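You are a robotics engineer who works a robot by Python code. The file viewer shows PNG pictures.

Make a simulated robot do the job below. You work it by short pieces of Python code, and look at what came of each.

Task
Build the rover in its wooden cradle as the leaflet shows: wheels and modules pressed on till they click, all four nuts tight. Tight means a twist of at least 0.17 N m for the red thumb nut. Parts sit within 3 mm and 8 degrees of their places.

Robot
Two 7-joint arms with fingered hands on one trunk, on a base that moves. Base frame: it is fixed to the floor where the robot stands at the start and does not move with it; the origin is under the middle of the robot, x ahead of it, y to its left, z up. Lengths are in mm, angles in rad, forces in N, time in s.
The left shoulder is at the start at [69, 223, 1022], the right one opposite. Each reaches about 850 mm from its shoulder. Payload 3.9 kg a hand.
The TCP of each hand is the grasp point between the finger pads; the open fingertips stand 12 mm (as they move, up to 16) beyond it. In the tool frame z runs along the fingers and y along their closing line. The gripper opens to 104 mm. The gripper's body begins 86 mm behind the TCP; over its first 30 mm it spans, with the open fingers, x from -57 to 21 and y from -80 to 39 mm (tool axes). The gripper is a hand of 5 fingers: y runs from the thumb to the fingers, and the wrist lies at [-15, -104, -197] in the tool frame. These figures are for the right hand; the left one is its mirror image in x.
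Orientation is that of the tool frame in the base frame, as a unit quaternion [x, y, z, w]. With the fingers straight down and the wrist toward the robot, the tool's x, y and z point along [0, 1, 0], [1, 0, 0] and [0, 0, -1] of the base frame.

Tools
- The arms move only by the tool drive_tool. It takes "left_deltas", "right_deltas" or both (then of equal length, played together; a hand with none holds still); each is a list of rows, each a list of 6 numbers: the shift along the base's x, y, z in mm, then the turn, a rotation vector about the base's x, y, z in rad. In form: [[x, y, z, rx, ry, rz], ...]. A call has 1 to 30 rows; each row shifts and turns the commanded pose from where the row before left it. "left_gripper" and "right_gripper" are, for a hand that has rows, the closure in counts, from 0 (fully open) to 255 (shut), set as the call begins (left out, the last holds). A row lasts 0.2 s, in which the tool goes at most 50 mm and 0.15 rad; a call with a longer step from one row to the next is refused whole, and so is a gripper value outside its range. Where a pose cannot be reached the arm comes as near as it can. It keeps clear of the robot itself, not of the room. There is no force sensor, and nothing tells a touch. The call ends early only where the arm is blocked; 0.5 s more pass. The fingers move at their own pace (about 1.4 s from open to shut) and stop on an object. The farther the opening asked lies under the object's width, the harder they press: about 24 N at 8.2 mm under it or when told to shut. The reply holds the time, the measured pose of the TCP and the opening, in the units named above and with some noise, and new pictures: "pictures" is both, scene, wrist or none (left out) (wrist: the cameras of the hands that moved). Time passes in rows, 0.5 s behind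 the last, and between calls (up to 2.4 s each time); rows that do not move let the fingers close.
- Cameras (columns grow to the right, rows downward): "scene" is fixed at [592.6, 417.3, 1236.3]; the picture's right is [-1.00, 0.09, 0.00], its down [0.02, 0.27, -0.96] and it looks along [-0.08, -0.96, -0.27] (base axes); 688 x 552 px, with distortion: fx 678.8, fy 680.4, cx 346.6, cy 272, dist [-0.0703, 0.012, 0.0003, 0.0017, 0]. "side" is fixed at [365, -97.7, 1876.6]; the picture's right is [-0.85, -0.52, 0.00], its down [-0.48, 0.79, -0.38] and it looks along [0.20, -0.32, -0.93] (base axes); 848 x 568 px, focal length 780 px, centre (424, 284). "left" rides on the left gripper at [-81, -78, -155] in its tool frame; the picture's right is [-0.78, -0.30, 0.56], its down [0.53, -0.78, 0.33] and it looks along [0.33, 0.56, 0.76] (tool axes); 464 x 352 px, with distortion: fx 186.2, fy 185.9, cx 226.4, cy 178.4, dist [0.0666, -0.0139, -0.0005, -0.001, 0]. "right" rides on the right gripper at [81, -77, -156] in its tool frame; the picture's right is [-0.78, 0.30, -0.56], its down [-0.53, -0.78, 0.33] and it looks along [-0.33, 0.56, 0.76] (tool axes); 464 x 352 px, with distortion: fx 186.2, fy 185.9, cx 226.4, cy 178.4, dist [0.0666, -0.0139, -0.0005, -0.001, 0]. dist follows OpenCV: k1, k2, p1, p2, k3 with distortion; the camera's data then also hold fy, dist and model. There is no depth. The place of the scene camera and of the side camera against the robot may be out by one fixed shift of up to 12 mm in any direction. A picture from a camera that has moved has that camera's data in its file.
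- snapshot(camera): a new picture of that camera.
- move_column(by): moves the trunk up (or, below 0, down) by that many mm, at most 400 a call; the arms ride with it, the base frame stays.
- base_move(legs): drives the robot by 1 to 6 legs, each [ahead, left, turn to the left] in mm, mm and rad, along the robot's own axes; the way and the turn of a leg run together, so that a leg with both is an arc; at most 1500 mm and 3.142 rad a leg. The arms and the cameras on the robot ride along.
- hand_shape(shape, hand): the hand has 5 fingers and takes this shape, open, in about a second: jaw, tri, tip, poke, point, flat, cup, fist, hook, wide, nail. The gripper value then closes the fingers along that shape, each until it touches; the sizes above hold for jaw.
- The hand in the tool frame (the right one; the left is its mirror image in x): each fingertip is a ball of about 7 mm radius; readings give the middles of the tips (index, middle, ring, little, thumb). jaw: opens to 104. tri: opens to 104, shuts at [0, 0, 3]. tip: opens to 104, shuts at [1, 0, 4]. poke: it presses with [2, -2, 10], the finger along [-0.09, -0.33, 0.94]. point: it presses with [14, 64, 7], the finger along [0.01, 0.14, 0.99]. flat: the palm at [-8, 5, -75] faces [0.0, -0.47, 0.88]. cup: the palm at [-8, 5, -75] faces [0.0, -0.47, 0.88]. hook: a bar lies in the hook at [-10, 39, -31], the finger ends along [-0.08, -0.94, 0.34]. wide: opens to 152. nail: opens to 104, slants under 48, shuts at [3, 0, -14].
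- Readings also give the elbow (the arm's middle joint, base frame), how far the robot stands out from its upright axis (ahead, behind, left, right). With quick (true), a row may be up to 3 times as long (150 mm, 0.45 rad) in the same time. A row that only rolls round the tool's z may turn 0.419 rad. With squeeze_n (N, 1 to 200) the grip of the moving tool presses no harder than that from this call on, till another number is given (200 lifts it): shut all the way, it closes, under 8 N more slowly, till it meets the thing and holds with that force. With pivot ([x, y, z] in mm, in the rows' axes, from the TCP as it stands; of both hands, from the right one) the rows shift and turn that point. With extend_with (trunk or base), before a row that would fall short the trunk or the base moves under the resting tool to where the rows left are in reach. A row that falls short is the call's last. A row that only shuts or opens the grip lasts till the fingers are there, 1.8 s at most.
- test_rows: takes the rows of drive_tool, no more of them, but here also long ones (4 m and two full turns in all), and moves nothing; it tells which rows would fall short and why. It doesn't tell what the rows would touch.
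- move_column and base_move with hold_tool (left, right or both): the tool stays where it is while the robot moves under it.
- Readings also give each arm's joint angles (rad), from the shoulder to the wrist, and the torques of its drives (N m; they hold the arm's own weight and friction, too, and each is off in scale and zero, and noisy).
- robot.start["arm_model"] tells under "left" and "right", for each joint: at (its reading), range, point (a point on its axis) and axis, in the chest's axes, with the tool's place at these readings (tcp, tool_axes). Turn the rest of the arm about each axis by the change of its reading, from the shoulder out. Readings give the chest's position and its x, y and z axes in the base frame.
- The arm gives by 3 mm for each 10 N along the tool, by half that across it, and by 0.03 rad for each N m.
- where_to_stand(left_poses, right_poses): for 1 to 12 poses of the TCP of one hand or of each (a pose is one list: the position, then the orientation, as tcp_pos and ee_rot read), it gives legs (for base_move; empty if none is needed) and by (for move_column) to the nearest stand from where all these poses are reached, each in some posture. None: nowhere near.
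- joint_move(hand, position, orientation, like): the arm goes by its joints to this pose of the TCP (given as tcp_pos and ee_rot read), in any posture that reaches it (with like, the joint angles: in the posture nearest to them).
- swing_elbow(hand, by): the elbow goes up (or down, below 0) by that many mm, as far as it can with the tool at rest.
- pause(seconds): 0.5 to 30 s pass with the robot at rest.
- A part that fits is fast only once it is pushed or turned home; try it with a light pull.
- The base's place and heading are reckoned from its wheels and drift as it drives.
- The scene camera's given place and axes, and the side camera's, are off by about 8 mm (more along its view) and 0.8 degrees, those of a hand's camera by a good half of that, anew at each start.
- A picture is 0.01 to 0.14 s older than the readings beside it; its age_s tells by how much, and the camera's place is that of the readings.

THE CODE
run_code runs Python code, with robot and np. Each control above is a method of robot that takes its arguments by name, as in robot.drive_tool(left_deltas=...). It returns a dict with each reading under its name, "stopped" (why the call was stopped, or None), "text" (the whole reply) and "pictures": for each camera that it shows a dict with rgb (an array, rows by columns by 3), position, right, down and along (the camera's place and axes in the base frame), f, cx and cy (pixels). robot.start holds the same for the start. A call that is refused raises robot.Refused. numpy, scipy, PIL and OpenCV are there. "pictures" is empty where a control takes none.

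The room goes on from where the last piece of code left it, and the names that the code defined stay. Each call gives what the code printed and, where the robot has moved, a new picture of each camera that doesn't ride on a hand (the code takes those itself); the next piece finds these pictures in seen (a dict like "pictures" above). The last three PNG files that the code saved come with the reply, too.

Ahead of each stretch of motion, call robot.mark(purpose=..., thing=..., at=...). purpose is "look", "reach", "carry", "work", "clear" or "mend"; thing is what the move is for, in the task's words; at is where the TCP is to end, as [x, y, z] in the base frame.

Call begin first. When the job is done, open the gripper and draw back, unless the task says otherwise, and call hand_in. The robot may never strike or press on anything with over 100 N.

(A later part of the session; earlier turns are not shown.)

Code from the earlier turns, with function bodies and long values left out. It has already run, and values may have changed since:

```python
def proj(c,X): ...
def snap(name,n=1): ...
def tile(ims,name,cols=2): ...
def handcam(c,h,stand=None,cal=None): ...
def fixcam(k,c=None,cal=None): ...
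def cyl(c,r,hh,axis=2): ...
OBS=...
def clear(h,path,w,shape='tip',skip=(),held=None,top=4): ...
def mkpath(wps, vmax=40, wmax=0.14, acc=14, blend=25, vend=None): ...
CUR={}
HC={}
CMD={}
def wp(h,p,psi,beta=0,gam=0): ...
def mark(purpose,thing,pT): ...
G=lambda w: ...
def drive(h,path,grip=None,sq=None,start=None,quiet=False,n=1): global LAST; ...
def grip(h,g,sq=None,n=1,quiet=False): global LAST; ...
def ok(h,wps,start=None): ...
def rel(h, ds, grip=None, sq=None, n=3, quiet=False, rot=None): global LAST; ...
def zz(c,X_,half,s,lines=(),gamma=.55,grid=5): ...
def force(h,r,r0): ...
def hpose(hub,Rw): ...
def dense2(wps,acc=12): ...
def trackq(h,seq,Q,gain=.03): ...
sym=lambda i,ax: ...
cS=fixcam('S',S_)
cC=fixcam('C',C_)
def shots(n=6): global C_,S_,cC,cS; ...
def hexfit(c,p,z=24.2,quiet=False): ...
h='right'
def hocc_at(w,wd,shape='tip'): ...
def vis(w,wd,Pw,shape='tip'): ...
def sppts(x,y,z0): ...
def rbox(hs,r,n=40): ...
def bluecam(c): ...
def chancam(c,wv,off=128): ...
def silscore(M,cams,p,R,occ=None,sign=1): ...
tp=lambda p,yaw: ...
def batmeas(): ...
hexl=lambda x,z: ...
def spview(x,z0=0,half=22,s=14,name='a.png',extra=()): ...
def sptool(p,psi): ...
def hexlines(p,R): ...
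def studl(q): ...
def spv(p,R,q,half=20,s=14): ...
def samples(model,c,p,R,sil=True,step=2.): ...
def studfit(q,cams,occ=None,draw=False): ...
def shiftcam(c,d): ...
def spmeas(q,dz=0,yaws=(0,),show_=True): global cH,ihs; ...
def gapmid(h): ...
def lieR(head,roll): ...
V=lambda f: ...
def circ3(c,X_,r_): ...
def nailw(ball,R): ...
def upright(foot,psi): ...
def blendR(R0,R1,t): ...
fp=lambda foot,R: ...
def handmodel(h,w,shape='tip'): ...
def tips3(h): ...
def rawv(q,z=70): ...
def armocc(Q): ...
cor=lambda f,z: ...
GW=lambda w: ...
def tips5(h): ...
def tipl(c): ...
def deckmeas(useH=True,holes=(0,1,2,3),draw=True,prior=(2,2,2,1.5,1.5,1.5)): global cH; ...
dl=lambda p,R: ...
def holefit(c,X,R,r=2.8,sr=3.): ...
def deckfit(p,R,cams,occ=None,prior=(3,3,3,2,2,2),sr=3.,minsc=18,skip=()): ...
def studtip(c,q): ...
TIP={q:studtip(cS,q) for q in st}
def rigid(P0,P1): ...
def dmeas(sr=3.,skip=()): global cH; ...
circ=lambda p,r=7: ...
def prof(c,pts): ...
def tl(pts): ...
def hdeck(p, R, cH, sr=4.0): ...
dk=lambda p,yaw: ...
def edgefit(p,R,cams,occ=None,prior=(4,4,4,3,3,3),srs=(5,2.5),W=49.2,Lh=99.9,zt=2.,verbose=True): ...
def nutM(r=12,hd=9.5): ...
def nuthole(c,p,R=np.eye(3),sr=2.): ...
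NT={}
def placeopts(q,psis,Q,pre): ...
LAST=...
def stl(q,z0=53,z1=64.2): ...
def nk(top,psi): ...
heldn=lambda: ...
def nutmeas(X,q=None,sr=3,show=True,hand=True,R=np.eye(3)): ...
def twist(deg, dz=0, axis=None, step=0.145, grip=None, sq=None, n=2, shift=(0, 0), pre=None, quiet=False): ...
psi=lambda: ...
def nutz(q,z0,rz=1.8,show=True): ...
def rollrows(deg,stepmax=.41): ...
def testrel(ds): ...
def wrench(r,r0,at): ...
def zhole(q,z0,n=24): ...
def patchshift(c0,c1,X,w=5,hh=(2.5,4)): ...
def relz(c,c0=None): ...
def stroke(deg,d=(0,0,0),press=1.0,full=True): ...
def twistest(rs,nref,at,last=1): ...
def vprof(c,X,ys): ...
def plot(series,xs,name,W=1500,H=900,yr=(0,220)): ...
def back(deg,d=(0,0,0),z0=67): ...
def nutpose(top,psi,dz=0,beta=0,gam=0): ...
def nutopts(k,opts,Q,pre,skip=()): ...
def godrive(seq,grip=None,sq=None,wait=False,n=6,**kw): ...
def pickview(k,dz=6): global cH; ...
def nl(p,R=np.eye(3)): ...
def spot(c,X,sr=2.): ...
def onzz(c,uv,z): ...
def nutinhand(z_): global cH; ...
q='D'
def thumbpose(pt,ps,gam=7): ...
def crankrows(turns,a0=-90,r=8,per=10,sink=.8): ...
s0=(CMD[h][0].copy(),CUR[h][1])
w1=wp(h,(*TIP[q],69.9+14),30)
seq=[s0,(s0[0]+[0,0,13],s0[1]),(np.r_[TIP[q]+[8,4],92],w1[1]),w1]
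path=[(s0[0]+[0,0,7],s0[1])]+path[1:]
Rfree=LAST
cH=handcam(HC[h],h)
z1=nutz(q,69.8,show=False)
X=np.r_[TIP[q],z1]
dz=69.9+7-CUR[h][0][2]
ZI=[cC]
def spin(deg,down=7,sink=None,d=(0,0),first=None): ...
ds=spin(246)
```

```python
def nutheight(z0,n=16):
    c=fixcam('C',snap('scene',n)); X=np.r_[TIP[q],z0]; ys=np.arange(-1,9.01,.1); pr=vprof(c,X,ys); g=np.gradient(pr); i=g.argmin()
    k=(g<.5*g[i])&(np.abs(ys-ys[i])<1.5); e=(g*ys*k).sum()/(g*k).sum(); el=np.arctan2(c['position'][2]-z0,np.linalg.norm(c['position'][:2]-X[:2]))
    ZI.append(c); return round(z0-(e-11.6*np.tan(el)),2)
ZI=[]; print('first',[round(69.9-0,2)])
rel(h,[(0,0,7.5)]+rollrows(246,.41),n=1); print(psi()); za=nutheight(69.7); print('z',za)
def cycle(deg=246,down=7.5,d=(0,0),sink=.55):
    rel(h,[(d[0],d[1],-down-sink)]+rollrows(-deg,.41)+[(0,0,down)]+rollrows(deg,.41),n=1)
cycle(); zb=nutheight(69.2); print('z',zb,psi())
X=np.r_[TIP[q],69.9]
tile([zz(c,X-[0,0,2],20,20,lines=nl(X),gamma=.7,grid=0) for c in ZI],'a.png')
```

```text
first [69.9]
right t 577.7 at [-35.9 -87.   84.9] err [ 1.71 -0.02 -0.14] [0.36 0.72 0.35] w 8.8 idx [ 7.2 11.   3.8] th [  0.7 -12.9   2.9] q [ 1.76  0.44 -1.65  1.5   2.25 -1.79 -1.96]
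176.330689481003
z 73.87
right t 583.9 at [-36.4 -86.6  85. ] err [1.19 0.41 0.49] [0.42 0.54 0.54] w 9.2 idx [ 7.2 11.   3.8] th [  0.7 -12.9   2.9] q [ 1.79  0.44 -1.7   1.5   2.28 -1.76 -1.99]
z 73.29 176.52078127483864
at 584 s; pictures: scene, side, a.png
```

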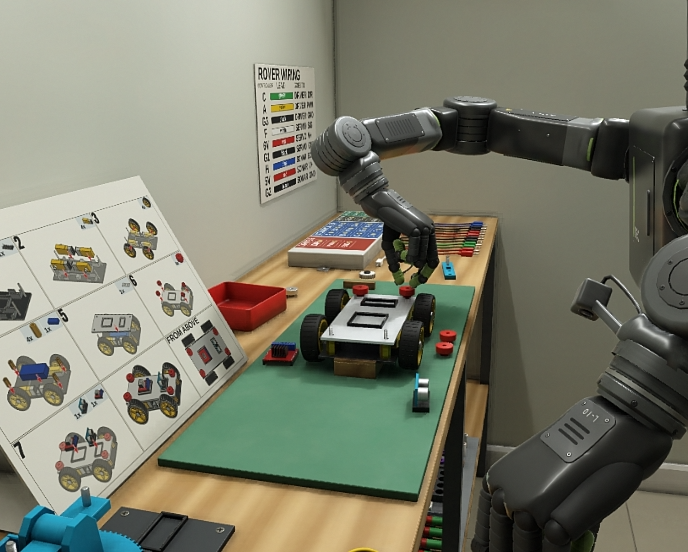

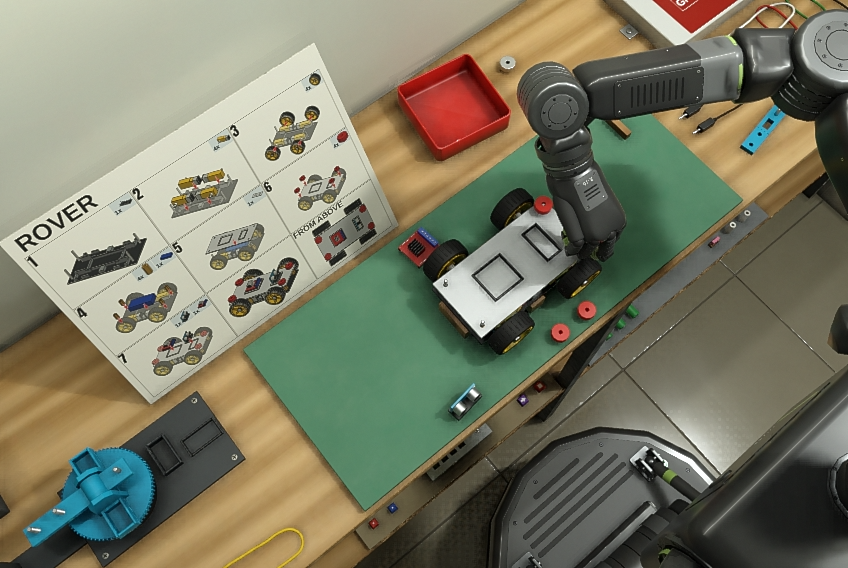

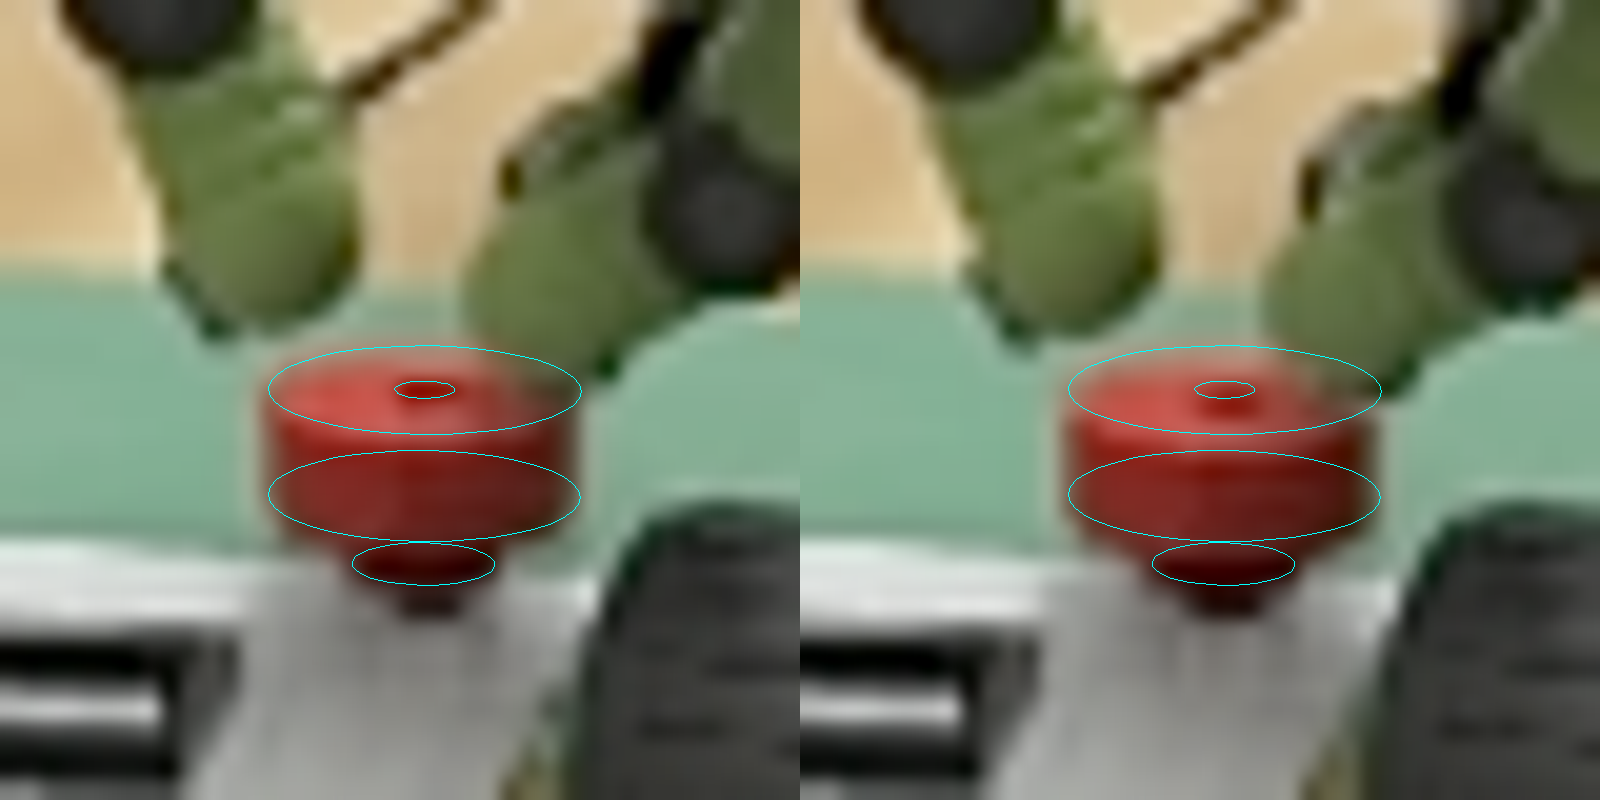

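```python
def zfrom(c,z0):
    uv,s=nuthole(c,np.r_[TIP[q],z0],sr=1.); zs=np.arange(z0-4,z0+4,.01); P=proj(c,np.c_[np.tile(TIP[q],(len(zs),1)),zs]); return round(zs[np.abs(P[:,1]-uv[1]).argmin()],2),int(s)
def nstep(c0,c1,z0): return patchshift(c0,c1,np.r_[TIP[q],z0-3],w=4,hh=(2,7))[0]
print([zfrom(c,69.3) for c in ZI],nstep(ZI[0],ZI[1],69.5))
zc=69.1
for i in range(5):
    cycle(); c=fixcam('C',snap('scene',16)); stp=nstep(ZI[-1],c,zc); ZI.append(c); zc+=stp; print('step',stp,'z',round(zc,2),zfrom(c,zc))
    if stp>-.2: break
tile([zz(c,X-[0,0,5],15,17,lines=nl(X)[3:],gamma=.7,grid=0) for c in ZI[-6:]],'a.png',cols=3)
```

```text
[(np.float64(69.7), 54), (np.float64(68.83), 47)] -0.725
right t 590.1 at [-37.  -86.9  84.2] err [0.6  0.12 0.25] [0.45 0.94 0.36] w 8.6 idx [ 7.2 11.   3.8] th [ -0.2 -12.2   3.2] q [ 1.78  0.44 -1.69  1.5   2.27 -1.77 -1.98]
step -0.401 z 68.7 (np.float64(68.32), 62)
right t 596.4 at [-36.1 -87.9  83.5] err [ 1.55 -0.94  0.08] [0.38 0.76 0.49] w 9.7 idx [ 7.2 11.   3.8] th [  0.1 -12.9   3.2] q [ 1.77  0.44 -1.68  1.5   2.26 -1.77 -1.98]
step -0.311 z 68.39 (np.float64(68.23), 55)
right t 603.1 at [-34.8 -86.7  84. ] err [2.86 0.23 1.11] [0.23 0.51 0.04] w 9.2 idx [ 7.2 11.   3.8] th [ -0.6 -11.7   2.6] q [ 1.73  0.44 -1.63  1.49  2.22 -1.8  -1.95]
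step -0.947 z 67.44 (np.float64(66.96), 55)
right t 609.4 at [-37.  -85.5  80.7] err [ 0.59  1.47 -1.62] [0.4  0.31 0.43] w 9.1 idx [ 7.2 11.   3.8] th [ -0.4 -13.    2.8] q [ 1.78  0.44 -1.68  1.51  2.26 -1.77 -1.97]
step -0.26 z 67.18 (np.float64(66.7), 72)
right t 615.6 at [-37.  -87.8  81.9] err [ 0.59 -0.83  0.16] [0.21 0.83 0.35] w 9.1 idx [ 8.1 12.3  4.1] th [  0.9 -12.7   3.1] q [ 1.76  0.44 -1.67  1.5   2.25 -1.78 -1.97]
step -0.363 z 66.82 (np.float64(66.57), 65)
at 616 s; pictures: scene, side, a.png
```

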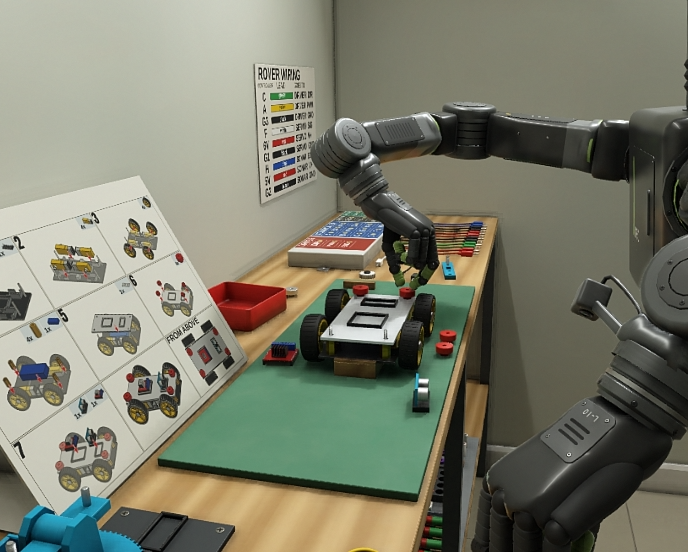

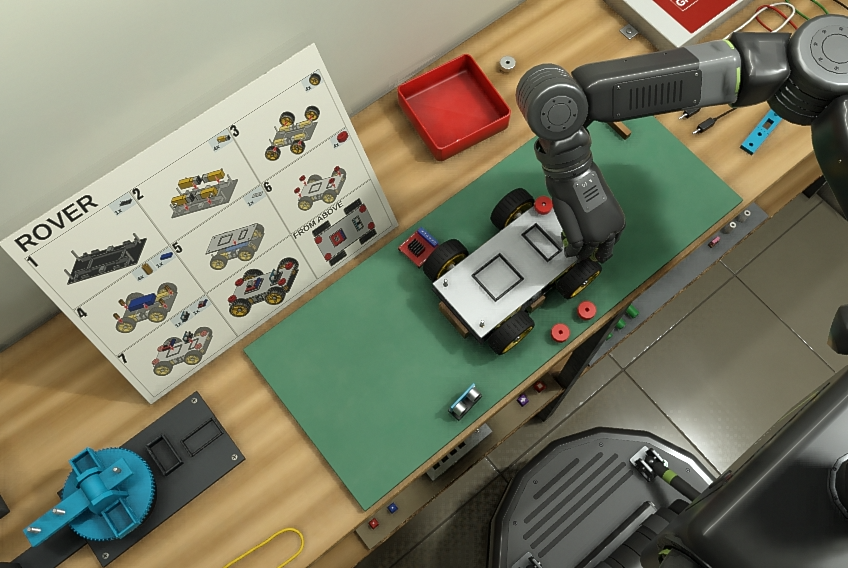

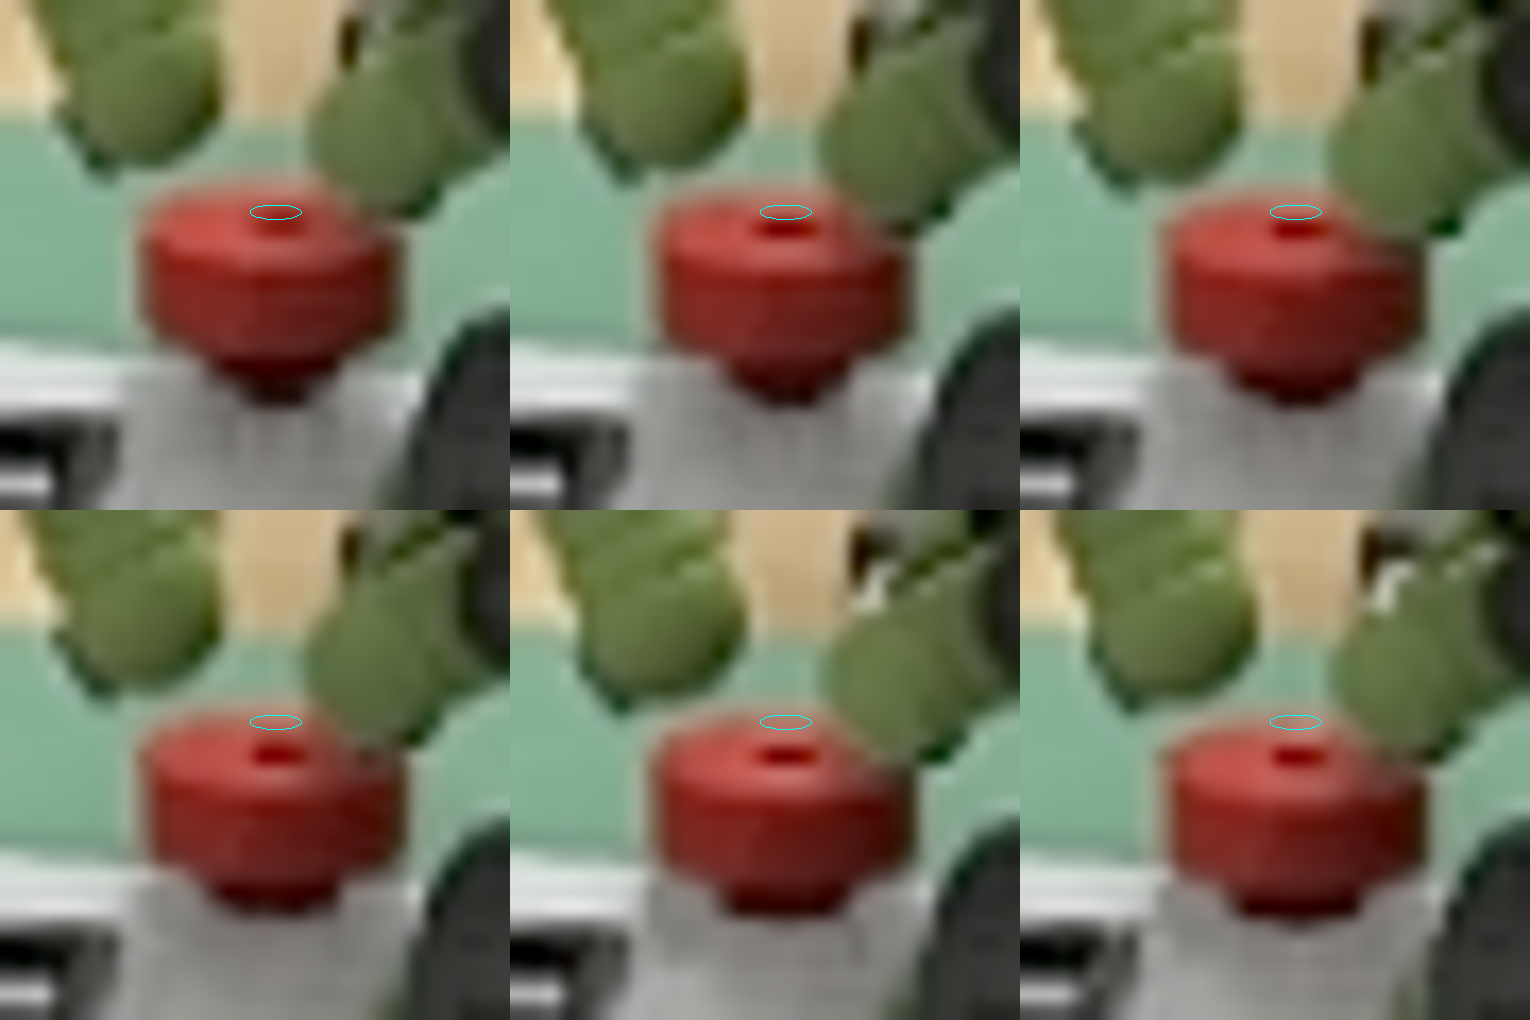

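```python
OBS['nD']=cyl((*TIP[q],59.4),12.2,7)
def window(q,zt,psis,ws=(20,33)):
    print([(ps,*[clear(h,[wp(h,(*TIP[q],zt),ps)],w_,'tri',skip=('n'+q,'mat','table','stud'+q,'sp1','sp2','sp3','sp4','deck'),top=1)[0][0] for w_ in ws]) for ps in psis])
window(q,66.5,(100,95,90,85,70,45,20,10,5,0,-5))
print([OBS[k][1].round(1) for k in ('Wnr','Wnl','Wfr','Wfl')])
rel(h,[(0.5,-.5,-7.8)]+rollrows(-88,.36),n=1); print(psi(),LAST['right_fingertips'])
dz=66.3-CUR[h][0][2]+1.5
rel(h,[(0,0,1.5),(0,0,0),(0,0,dz*.5-1.5),(0,0,dz*.5)],grip=G(33),sq=200,n=4); print(LAST['right_fingertips'])
shots(8); cH=handcam(HC[h],h); X=np.r_[TIP[q],66.4]
print(nutinhand(CUR[h][0][2]-66.4))
tile([zz(cS,X,20,20,lines=nl(X)+tipl(cS),gamma=.7,grid=0),zz(cC,X,20,20,lines=nl(X)+tipl(cC),gamma=.7,grid=0),zz(cH,X,33,12,lines=nl(X)+tipl(cH),gamma=.7,grid=0)],'a.png')
```

```text
[(100, -1.8, -2.9), (95, -0.2, -1.4), (90, 1.5, -1.6), (85, 2.8, -1.4), (70, 4.4, 0.7), (45, 2.6, -0.3), (20, 2.0, 3.7), (10, -0.1, 0.7), (5, -1.1, -0.7), (0, -2.1, -2.1), (-5, -3.0, -3.4)]
[array([-66. , -63.3,  35.5]), array([-66.8,  60.8,  35.5]), array([ 67.5, -63. ,  35.5]), array([66.6, 61.7, 35.5])]
right t 617.5 at [-35.8 -88.   75.1] err [ 1.37 -0.5   1.15] [ 0.36 -0.37  0.64] w 10.3 idx [ 8.1 12.3  4.1] th [ -1.3 -12.1   2.1] q [ 1.92  0.86 -1.85  1.98  2.03 -0.85 -0.6 ]
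88.63679821606846 [[8.1, 12.3, 4.1], [-8.6, 13.3, 4.1], [-25.4, -6.8, -56.9], [-36.5, -8.2, -61.7], [-1.3, -12.1, 2.1]]
right t 618.8 at [-36.3 -89.1  67.2] err [ 0.87 -1.64  0.51] [ 0.33 -0.36  0.23] w 33.9 idx [ 7.8 23.9  4.2] th [  0.2 -24.9   3.2] q [ 1.91  0.86 -1.86  1.99  2.01 -0.83 -0.58]
[[7.8, 23.9, 4.2], [-8.8, 23.3, 4.1], [-24.5, -6.9, -54.9], [-36.5, -8.2, -61.7], [0.2, -24.9, 3.2]]
(array([ 0.64, -1.04,  0.72]), 29)
at 619 s; pictures: scene, side, a.png
```

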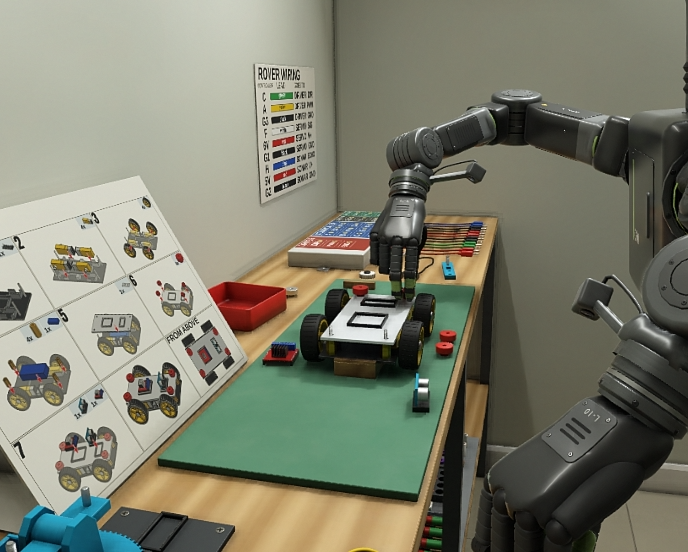

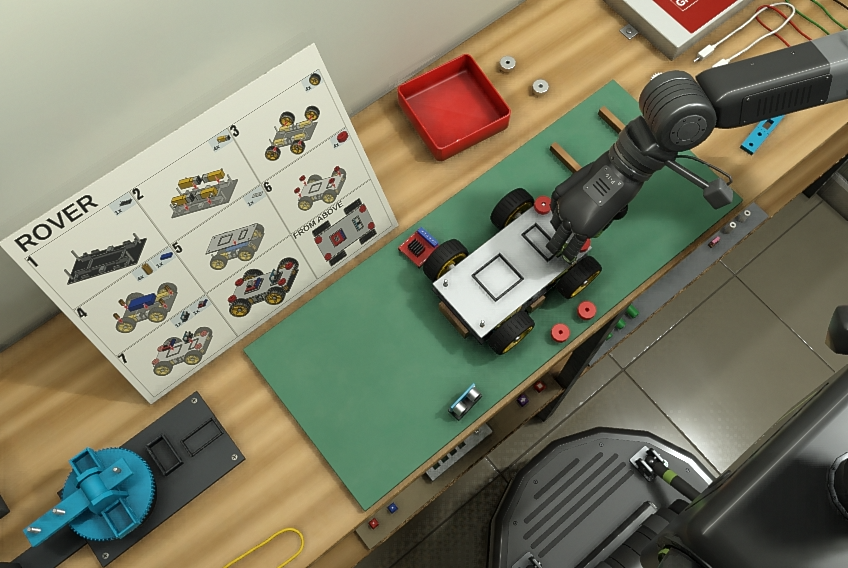

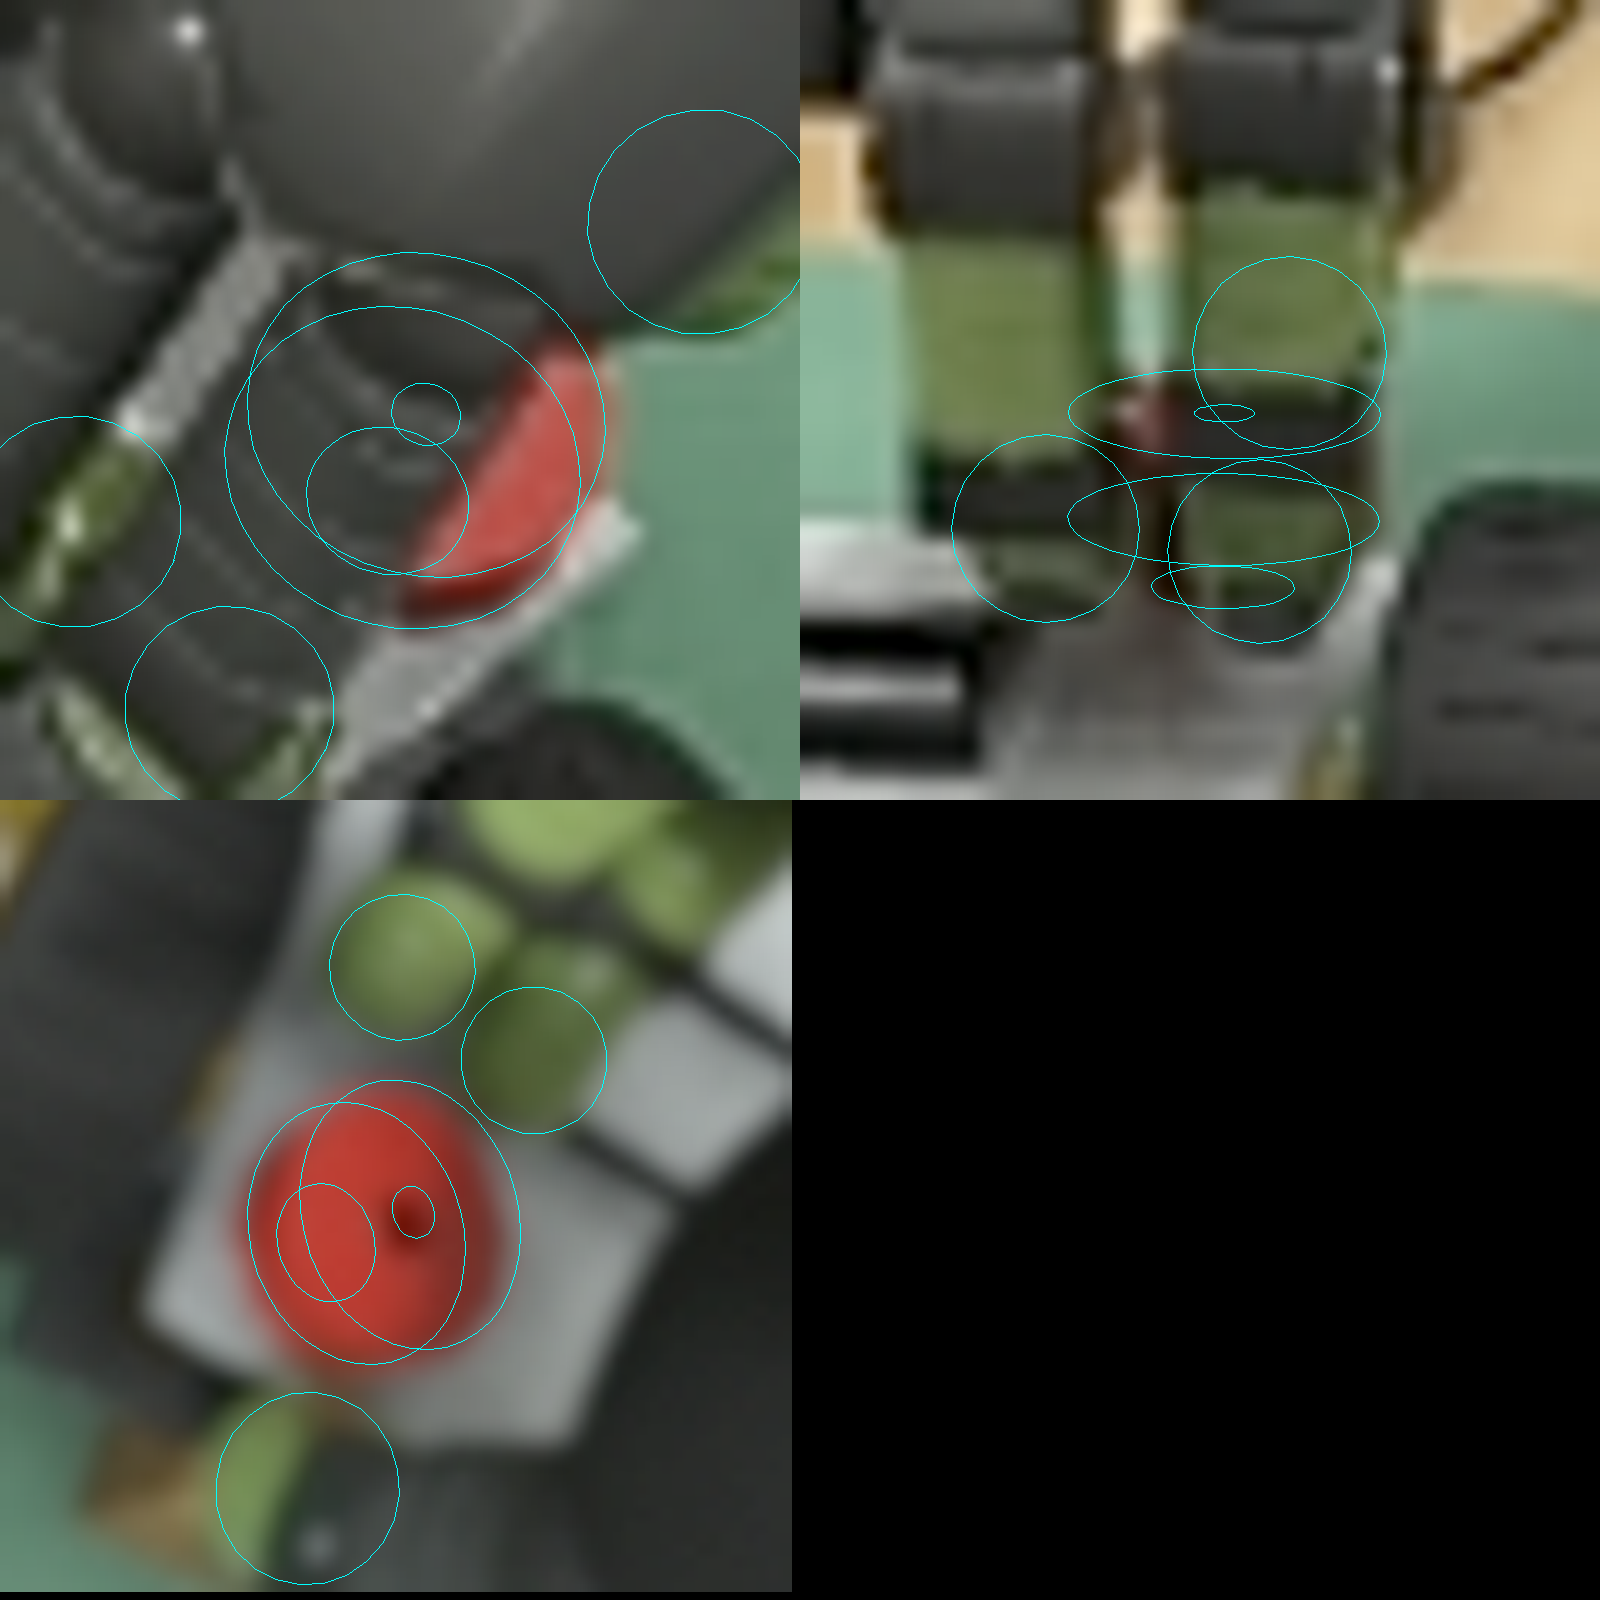

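```python
def tighten(deg,d=(0,0,0),press=.8):
    stroke(deg,d,press); ft=np.array(LAST['right_fingertips']); dif=ft[:2,0].mean()-ft[4,0]; RL=LAST
    grip(h,G(33),200,quiet=True); tw=twistest([LAST,RL],1,np.r_[TIP[q],62]); print('dif %.1f'%dif,'psi %.1f'%psi()); return tw,dif
mark('work','red thumb nut',np.r_[TIP[q],66])
tw,dif=tighten(72,(0,-.4,-.7))
```

```text
t 622.3 psi 16.4 [-38.2 -86.7  64.3] ez [ 0.08 -0.78  0.37] tips [[9.1, 13.2, 2.1], [-9.9, 14.4, 4.2], [-3.2, -13.8, 2.2]] [-65.8 -70.6] tq [10.36, 0.35, 5.22, -1.77, -0.95, -0.55, -0.01] w 16.6 13.9
F [ 2.5 -1.5 -0.9] cw twist 0.154
dif 2.8 psi 16.2
at 624 s; pictures: scene, side
```

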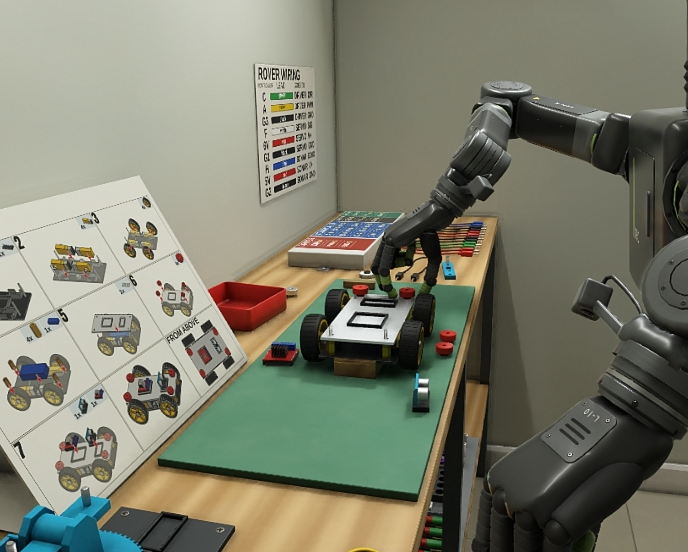

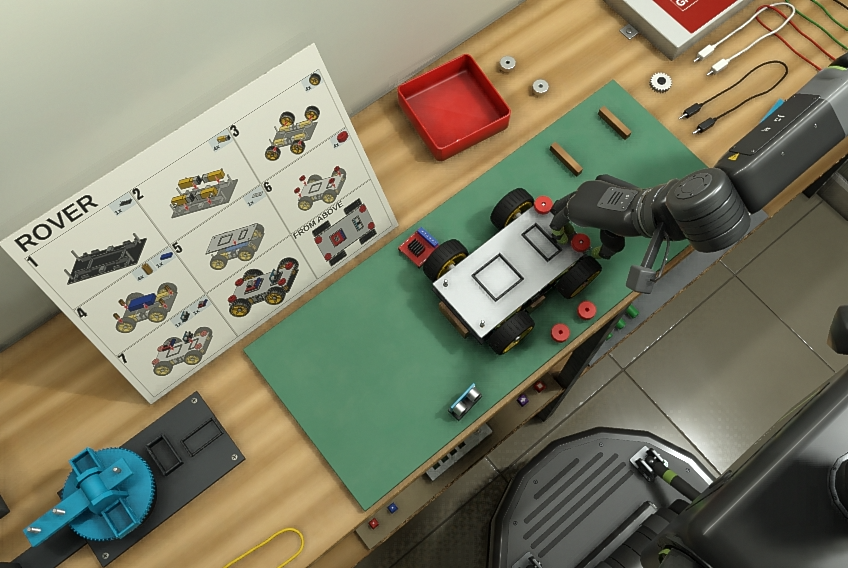

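```python
rel(h,[(.7,-.5,1.5)]+rollrows(70,.41),n=1)
tw,dif=tighten(68)
```

```text
right t 625.6 at [-36.6 -88.   66. ] err [-0.13  0.39 -0.62] [ 0.84 -0.15  0.24] w 33.4 idx [ 9.  22.8  4.6] th [ -0.2 -23.6   3.3] q [ 1.87  0.87 -1.84  2.    1.96 -0.82 -0.53]
t 628.6 psi 19.0 [-37.7 -85.9  65.4] ez [ 0.43 -0.69  0.97] tips [[10.2, 9.9, 3.8], [-13.0, 12.8, 4.2], [-6.5, -14.8, 1.4]] [-66.4 -71.5] tq [12.4, 1.29, 5.89, -2.77, -1.26, -0.83, 0.04] w 14.6 10.8
F [ 3.  -3.   1.9] cw twist 0.314
dif 5.1 psi 18.6
at 630 s; pictures: scene, side
```

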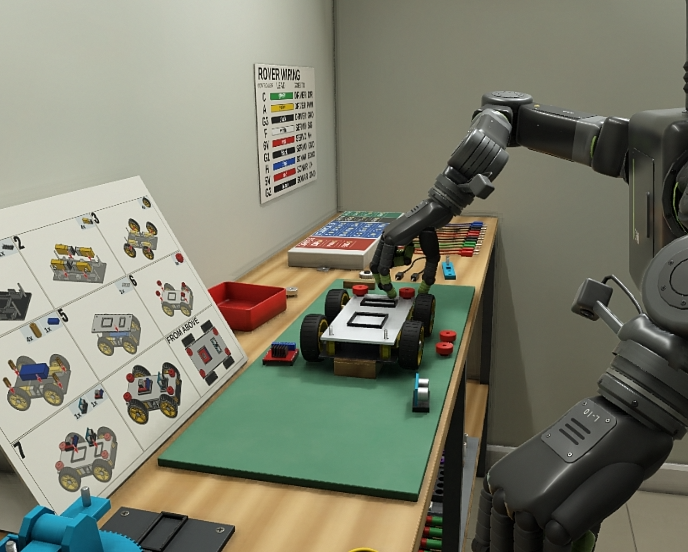

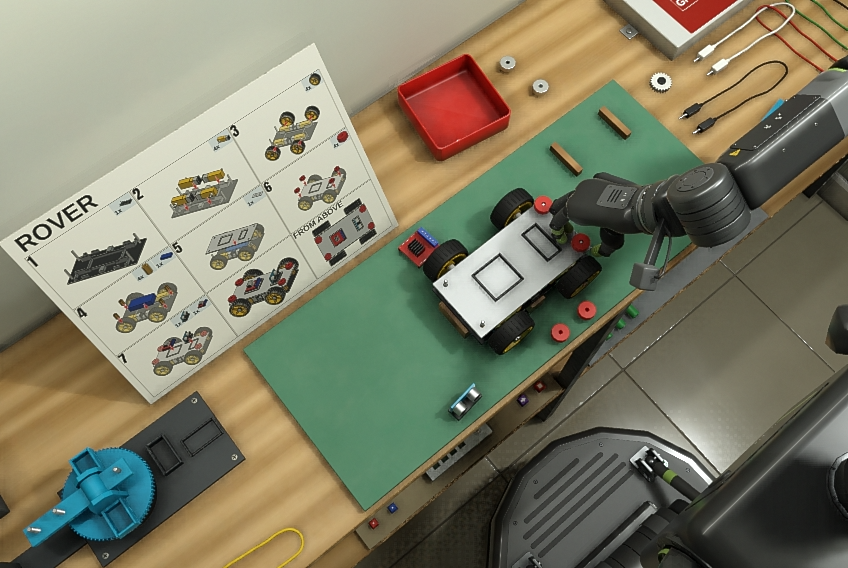

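```python
import inspect
print({k:(v.shape if hasattr(v,'shape') else type(v)) for k,v in OBS.items()})
shots(6)
from PIL import Image
Image.fromarray(cS['rgb'].astype(np.uint8)).save('s.png'); Image.fromarray(cC['rgb'].astype(np.uint8)).save('c.png')
```

```text
{'table': <class 'tuple'>, 'mat': <class 'tuple'>, 'wall': <class 'tuple'>, 'leaflet': <class 'tuple'>, 'chassis': <class 'tuple'>, 'cradleA': <class 'tuple'>, 'cradleB': <class 'tuple'>, 'tray': <class 'tuple'>, 'kitplate': <class 'tuple'>, 'turret': <class 'tuple'>, 'kitarm': <class 'tuple'>, 'box': <class 'tuple'>, 'bat': <class 'tuple'>, 'drv': <class 'tuple'>, 'son': <class 'tuple'>, 'deck': <class 'tuple'>, 'bar1': <class 'tuple'>, 'bar2': <class 'tuple'>, 'studA': <class 'tuple'>, 'hwA': <class 'tuple'>, 'studB': <class 'tuple'>, 'hwB': <class 'tuple'>, 'studC': <class 'tuple'>, 'hwC': <class 'tuple'>, 'studD': <class 'tuple'>, 'hwD': <class 'tuple'>, 'sp1': <class 'tuple'>, 'sp2': <class 'tuple'>, 'n3': <class 'tuple'>, 'sp3': <class 'tuple'>, 'n4': <class 'tuple'>, 'sp4': <class 'tuple'>, 'Mfl': <class 'tuple'>, 'Mfls': <class 'tuple'>, 'deckf': <class 'tuple'>, 'Mnr': <class 'tuple'>, 'Mnrs': <class 'tuple'>, 'Mnl': <class 'tuple'>, 'Mnls': <class 'tuple'>, 'Mfr': <class 'tuple'>, 'Mfrs': <class 'tuple'>, 'Wnr': <class 'tuple'>, 'Wnl': <class 'tuple'>, 'Wfr': <class 'tuple'>, 'drvt': <class 'tuple'>, 'drvh': <class 'tuple'>, 'Wfl': <class 'tuple'>, 'sonb': <class 'tuple'>, 'nC': <class 'tuple'>, 'nD': <class 'tuple'>}
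at 630 s; pictures: s.png, c.png
```

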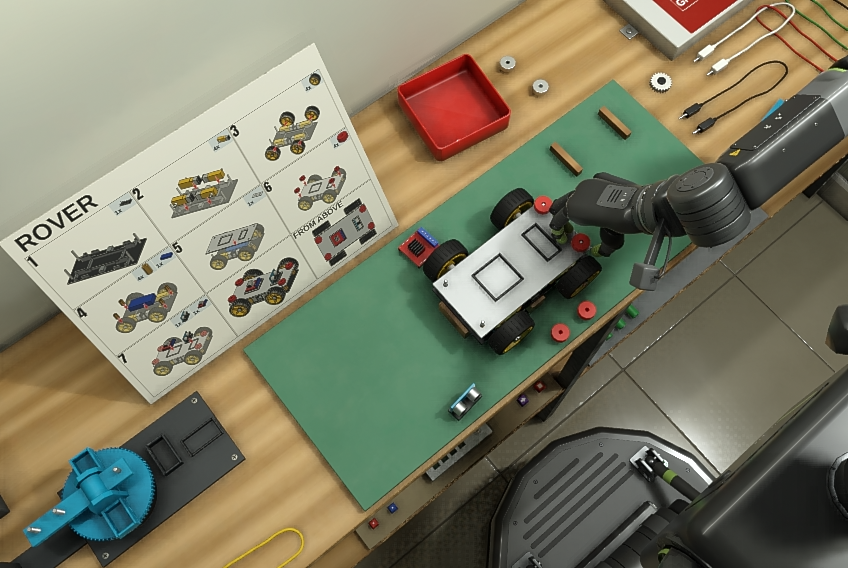

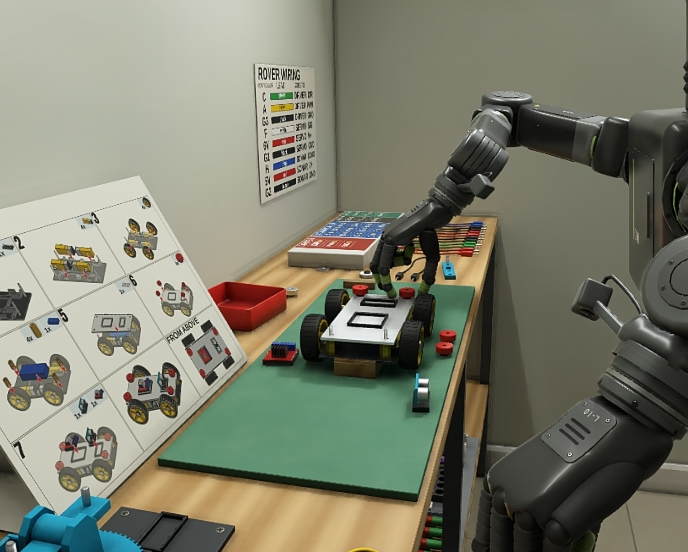

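```python
for k in ['cradleA','cradleB','Wnr','Wnl','deck','chassis','n3','n4','nD','son','sonb']: print(k,OBS[k][:3] if OBS[k][0]=='b' else OBS[k])
Q=np.array(LAST['right_joint angles']) if 'right_joint angles' in LAST else None
print([k for k in LAST if k.startswith('right')])
print(CUR[h][0],psi(),Q)
```

```text
cradleA ('b', array([ 0.,  0., 14.]), array([58., 13., 14.]))
cradleB ('b', array([ 0.,  0., 14.]), array([ 28., 106.,  14.]))
Wnr ('c', array([-66. , -63.3,  35.5]), 32.5, 13, 0)
Wnl ('c', array([-66.8,  60.8,  35.5]), 32.5, 13, 0)
deck ('b', array([-1.37,  1.24, 50.6 ]), array([ 49. , 100. ,   1.6]))
chassis ('b', array([ 0. ,  0. , 16.5]), array([ 52. , 100. ,  16.5]))
n3 ('c', array([-104.76,  -48.31,    7.5 ]), 12.2, 7.6, 2)
n4 ('c', array([-105.89,    1.75,    7.5 ]), 12.2, 7.6, 2)
nD ('c', array([-36.43, -88.47,  59.4 ]), 12.2, 7, 2)
son ('b', array([-98., 163.,  13.]), array([ 8., 23., 13.]))
sonb ('b', array([-90.5, 163. ,  14. ]), array([ 1.3, 23. , 14.3]))
['right_tcp_pos', 'right_ee_rot', 'right_width', 'right_shape', 'right_fingertips', 'right_joint angles', 'right_joint torques', 'right_elbow', "right joints allow a turn about the tool's z of"]
[-34.79 -89.08  66.31] 18.57964122972493 [ 1.87  0.79 -1.8   2.34  0.97 -1.24  1.39]
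at 630 s; pictures: none, as the robot has not moved
```

```python
def nutclear(k,ps,be,ga,w=33,skip=()):
    return clear(h,[nutpose(NT[k],ps,z,be,ga) for z in (0,10,20,35,50,70)],w,'tri',skip=(k,'mat','table')+skip,top=2)
for k in ('n4','n3'):
    for ps in (-60,-45,-30,-15,0,15,30,45,60,75,90,105,120,135,150,165):
        res=[(nutclear(k,ps,be,ga)[0][:3],be,ga) for be in (0,8) for ga in (-8,0,8)]
        print(k,ps,res[1][0],' best',max(res))
print(LAST['right_fingertips'])
```

```text
n4 -60 (0.8, 'n3', 'tip')  best ((3.8, 'n3', 'tip'), 0, 8)
n4 -45 (-9.3, 'Wnr', 'fin')  best ((-3.2, 'Wnr', 'fin'), 0, 8)
n4 -30 (-4.9, 'Wnr', 'fin')  best ((0.5, 'Wnr', 'fin'), 8, 8)
n4 -15 (-2.1, 'Wnr', 'curl')  best ((5.3, 'cradleA', 'fin'), 8, 8)
n4 0 (-1.1, 'Wnr', 'curl')  best ((2.9, 'cradleA', 'fin'), 8, 8)
n4 15 (-1.9, 'cradleA', 'fin')  best ((1.6, 'cradleA', 'fin'), 0, 8)
n4 30 (-3.2, 'Wnl', 'fin')  best ((-0.2, 'Wnl', 'fin'), 8, 8)
n4 45 (-6.4, 'Wnl', 'fin')  best ((-2.4, 'Wnl', 'fin'), 0, 8)
n4 60 (-11.8, 'Wnl', 'fin')  best ((-6.0, 'Wnl', 'fin'), 8, 8)
n4 75 (-3.8, 'Wnl', 'fin')  best ((2.7, 'Wnl', 'fin'), 8, 8)
n4 90 (-6.9, 'Wnl', 'curl')  best ((2.4, 'n3', 'tip'), 8, 8)
n4 105 (-1.1, 'Wnl', 'curl')  best ((4.3, 'Wnl', 'curl'), 8, 0)
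n4 120 (-4.3, 'Wnl', 'curl')  best ((5.3, 'Wnl', 'curl'), 8, 0)
n4 135 (1.2, 'Wnl', 'curl')  best ((5.4, 'Wnr', 'fin'), 8, -8)
n4 150 (3.0, 'Wnl', 'curl')  best ((6.6, 'Wnr', 'fin'), 8, -8)
n4 165 (9.0, 'Wnl', 'curl')  best ((14.7, 'cradleA', 'tip'), 0, -8)
n3 -60 (-6.8, 'Wnr', 'fin')  best ((-3.8, 'Wnr', 'fin'), 0, 8)
n3 -45 (-12.0, 'Wnr', 'fin')  best ((-8.2, 'Wnr', 'fin'), 0, 8)
n3 -30 (-16.7, 'Wnr', 'fin')  best ((-13.3, 'Wnr', 'fin'), 0, 8)
n3 -15 (-20.4, 'Wnr', 'fin')  best ((-18.3, 'Wnr', 'fin'), 0, 8)
n3 0 (-19.2, 'Wnr', 'fin')  best ((-18.6, 'Wnr', 'curl'), 8, -8)
n3 15 (-18.5, 'Wnr', 'curl')  best ((-18.5, 'Wnr', 'curl'), 0, 0)
n3 30 (-21.7, 'Wnr', 'curl')  best ((-13.8, 'Wnr', 'tip'), 8, 8)
n3 45 (-15.9, 'Wnr', 'curl')  best ((-10.5, 'Wnr', 'curl'), 8, 8)
n3 60 (-13.8, 'Wnr', 'curl')  best ((-5.5, 'Wnr', 'curl'), 8, 8)
n3 75 (-9.0, 'Wnr', 'curl')  best ((-3.8, 'Wnr', 'curl'), 8, 0)
n3 90 (-7.3, 'Wnr', 'curl')  best ((-0.7, 'Wnr', 'curl'), 8, 0)
n3 105 (-5.9, 'Wnr', 'curl')  best ((0.1, 'n4', 'tip'), 8, 0)
n3 120 (-3.2, 'Wnr', 'curl')  best ((2.3, 'Wnr', 'curl'), 8, 0)
n3 135 (-5.3, 'Wnr', 'fin')  best ((0.2, 'Wnr', 'fin'), 8, -8)
n3 150 (-10.2, 'Wnr', 'fin')  best ((-5.1, 'Wnr', 'fin'), 8, -8)
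n3 165 (-13.4, 'Wnr', 'fin')  best ((-8.9, 'Wnr', 'fin'), 8, -8)
[[8.3, 22.7, 3.5], [-9.0, 23.3, 4.0], [-24.4, -7.7, -55.6], [-36.0, -8.3, -62.5], [-0.3, -24.7, 3.3]]
at 630 s; pictures: none, as the robot has not moved
```

```python
Q=np.array(LAST['right_joint angles'])
pre=[CUR[h],(CUR[h][0]+[0,0,35],CUR[h][1])]
mid=lambda ps:wp(h,(-75,-45,115),ps)
for o in [(150,0),(160,0),(165,0),(170,0),(150,8),(135,8)]:
    nutopts('n4',[o],Q,pre+[mid((19+o[0])/2)])
for o in [(-15,0),(-15,8),(0,8),(-60,0)]:
    nutopts('n4',[o],Q,pre)
for qq in 'AB':
    placeopts(qq,[-20,0,20,45,70,90,110,130,150,165],Q,pre+[mid(60)])
```

```text
n4 (150, 0) marg 0.47 5 [(3.0, 'Wnl', 'curl', 0), (6.8, 'Wnr', 'fin', 0)] [0, 85]
n4 (160, 0) marg 0.41 5 [(6.4, 'Wnl', 'curl', 0), (10.2, 'cradleA', 'fin', 0)] [0, 91]
n4 (165, 0) marg 0.38 5 [(9.0, 'Wnl', 'curl', 0), (9.4, 'cradleA', 'fin', 0)] [0, 97]
n4 (170, 0) marg 0.36 5 [(8.8, 'cradleA', 'fin', 0), (12.0, 'Wnl', 'curl', 0)] [0, 100]
n4 (150, 8) marg 0.51 3 [(3.2, 'Wnr', 'fin', 0), (12.3, 'Wnl', 'curl', 0)] [0, 85]
n4 (135, 8) marg 0.41 3 [(1.1, 'Wnr', 'fin', 0), (10.5, 'Wnl', 'curl', 0)] [1, 69]
n4 (-15, 0) marg 0.15 3 [(-2.1, 'Wnr', 'curl', 0), (2.8, 'cradleA', 'fin', 0)] [84, 100]
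n4 (-15, 8) marg 0.16 3 [(1.6, 'cradleA', 'fin', 0), (2.1, 'deck', 'fin', 0)] [44, 100]
n4 (0, 8) marg 0.15 3 [(-1.7, 'cradleA', 'fin', 0), (-0.1, 'deck', 'fin', 0)] [58, 100]
n4 (-60, 0) marg 0.06 6 [(0.6, 'n3', 'tip', 0), (1.3, 'Wnr', 'fin', 0)] [0, 70]
A -20 marg 0.37 sil [26, 67] hole [False, True] tip [False, True]
A 0 marg 0.49 sil [56, 73] hole [True, True] tip [True, True]
A 20 marg 0.61 sil [70, 71] hole [True, True] tip [True, True]
A 45 marg 0.71 sil [78, 59] hole [True, True] tip [True, True]
A 70 marg 0.72 sil [77, 40] hole [True, False] tip [True, True]
A 90 marg 0.68 sil [41, 15] hole [True, False] tip [True, True]
A 110 marg 0.59 sil [22, 1] hole [False, False] tip [False, True]
A 130 marg 0.46 sil [0, 32] hole [False, False] tip [False, True]
A 150 marg 0.27 sil [0, 52] hole [False, True] tip [False, True]
A 165 marg 0.12 sil [0, 60] hole [False, True] tip [False, True]
B -20 marg 0.34 sil [37, 68] hole [False, True] tip [False, True]
B 0 marg 0.44 sil [61, 71] hole [True, True] tip [True, True]
B 20 marg 0.51 sil [80, 68] hole [True, True] tip [True, True]
B 45 marg 0.51 sil [76, 57] hole [True, True] tip [True, True]
B 70 marg 0.61 sil [46, 36] hole [True, False] tip [True, True]
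B 90 marg 0.74 sil [32, 3] hole [False, False] tip [False, True]
B 110 marg 0.69 sil [0, 2] hole [False, False] tip [False, True]
B 130 marg 0.58 sil [0, 38] hole [False, False] tip [False, True]
B 150 marg 0.41 sil [0, 57] hole [False, True] tip [False, True]
B 165 marg 0.31 sil [0, 65] hole [False, True] tip [False, True]
at 630 s; pictures: none, as the robot has not moved
```

```python
p0=CUR[h]
seq=[p0,(p0[0]+[0,0,32],p0[1]),wp(h,(-70,-45,108),92),nutpose(NT['n4'],165,82),nutpose(NT['n4'],165,13)]
path=mkpath(seq)
print(len(path),clear(h,path,35,'tri',skip=('mat','table'),top=5))
print(ok(h,path))
Qs,mg=trackq(h,seq,Q); print(mg.min(0).round(2))
```

```text
24 [(7.6, 'nD', 'tip', 0), (8.6, 'n4', 'tip', 23), (13.2, 'Wnr', 'tip', 0), (14.4, 'cradleA', 'tip', 23), (15.5, 'deckf', 'tip', 0)]
True
[1.09 0.73 0.79 0.17 0.63 0.38 1.44]
at 630 s; pictures: scene, side
```

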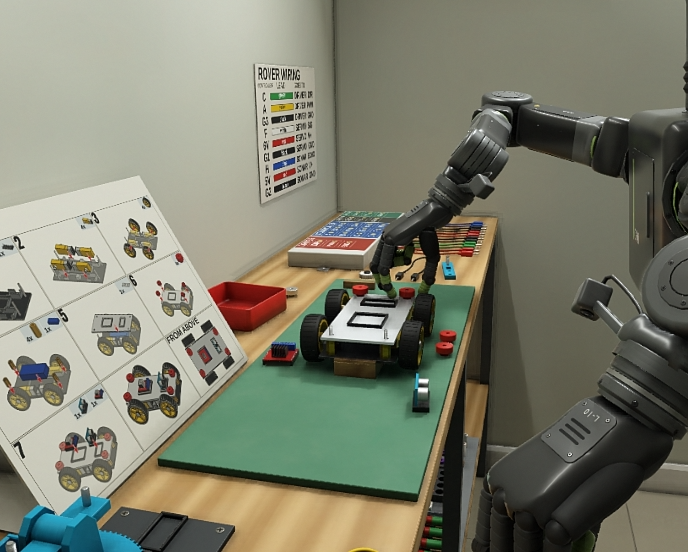

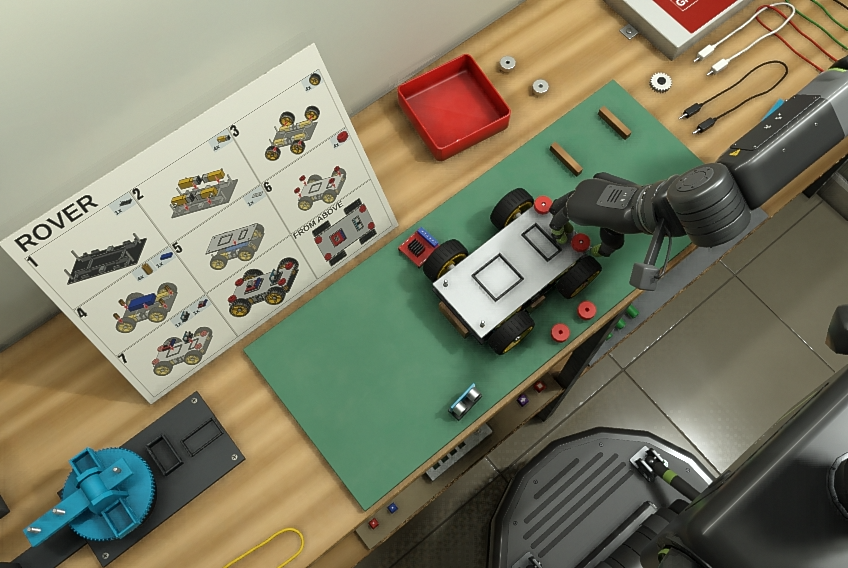

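```python
shots(12)
ims=[]
for qq in 'AB':
    X=np.r_[TIP[qq],64.2]; s=spot(cS,X); print(qq,s)
    ims+=[zz(cS,X-[0,0,4],14,28,lines=stl(qq),gamma=.8,grid=0),zz(cC,X-[0,0,4],14,28,lines=stl(qq),gamma=.8,grid=0)]
tile(ims,'a.png')
```

```text
A (array([445.34, 280.68]), np.float64(136.6023956456106))
B (array([482.49, 321.6 ]), np.float64(143.64392327192408))
at 630 s; pictures: a.png
```

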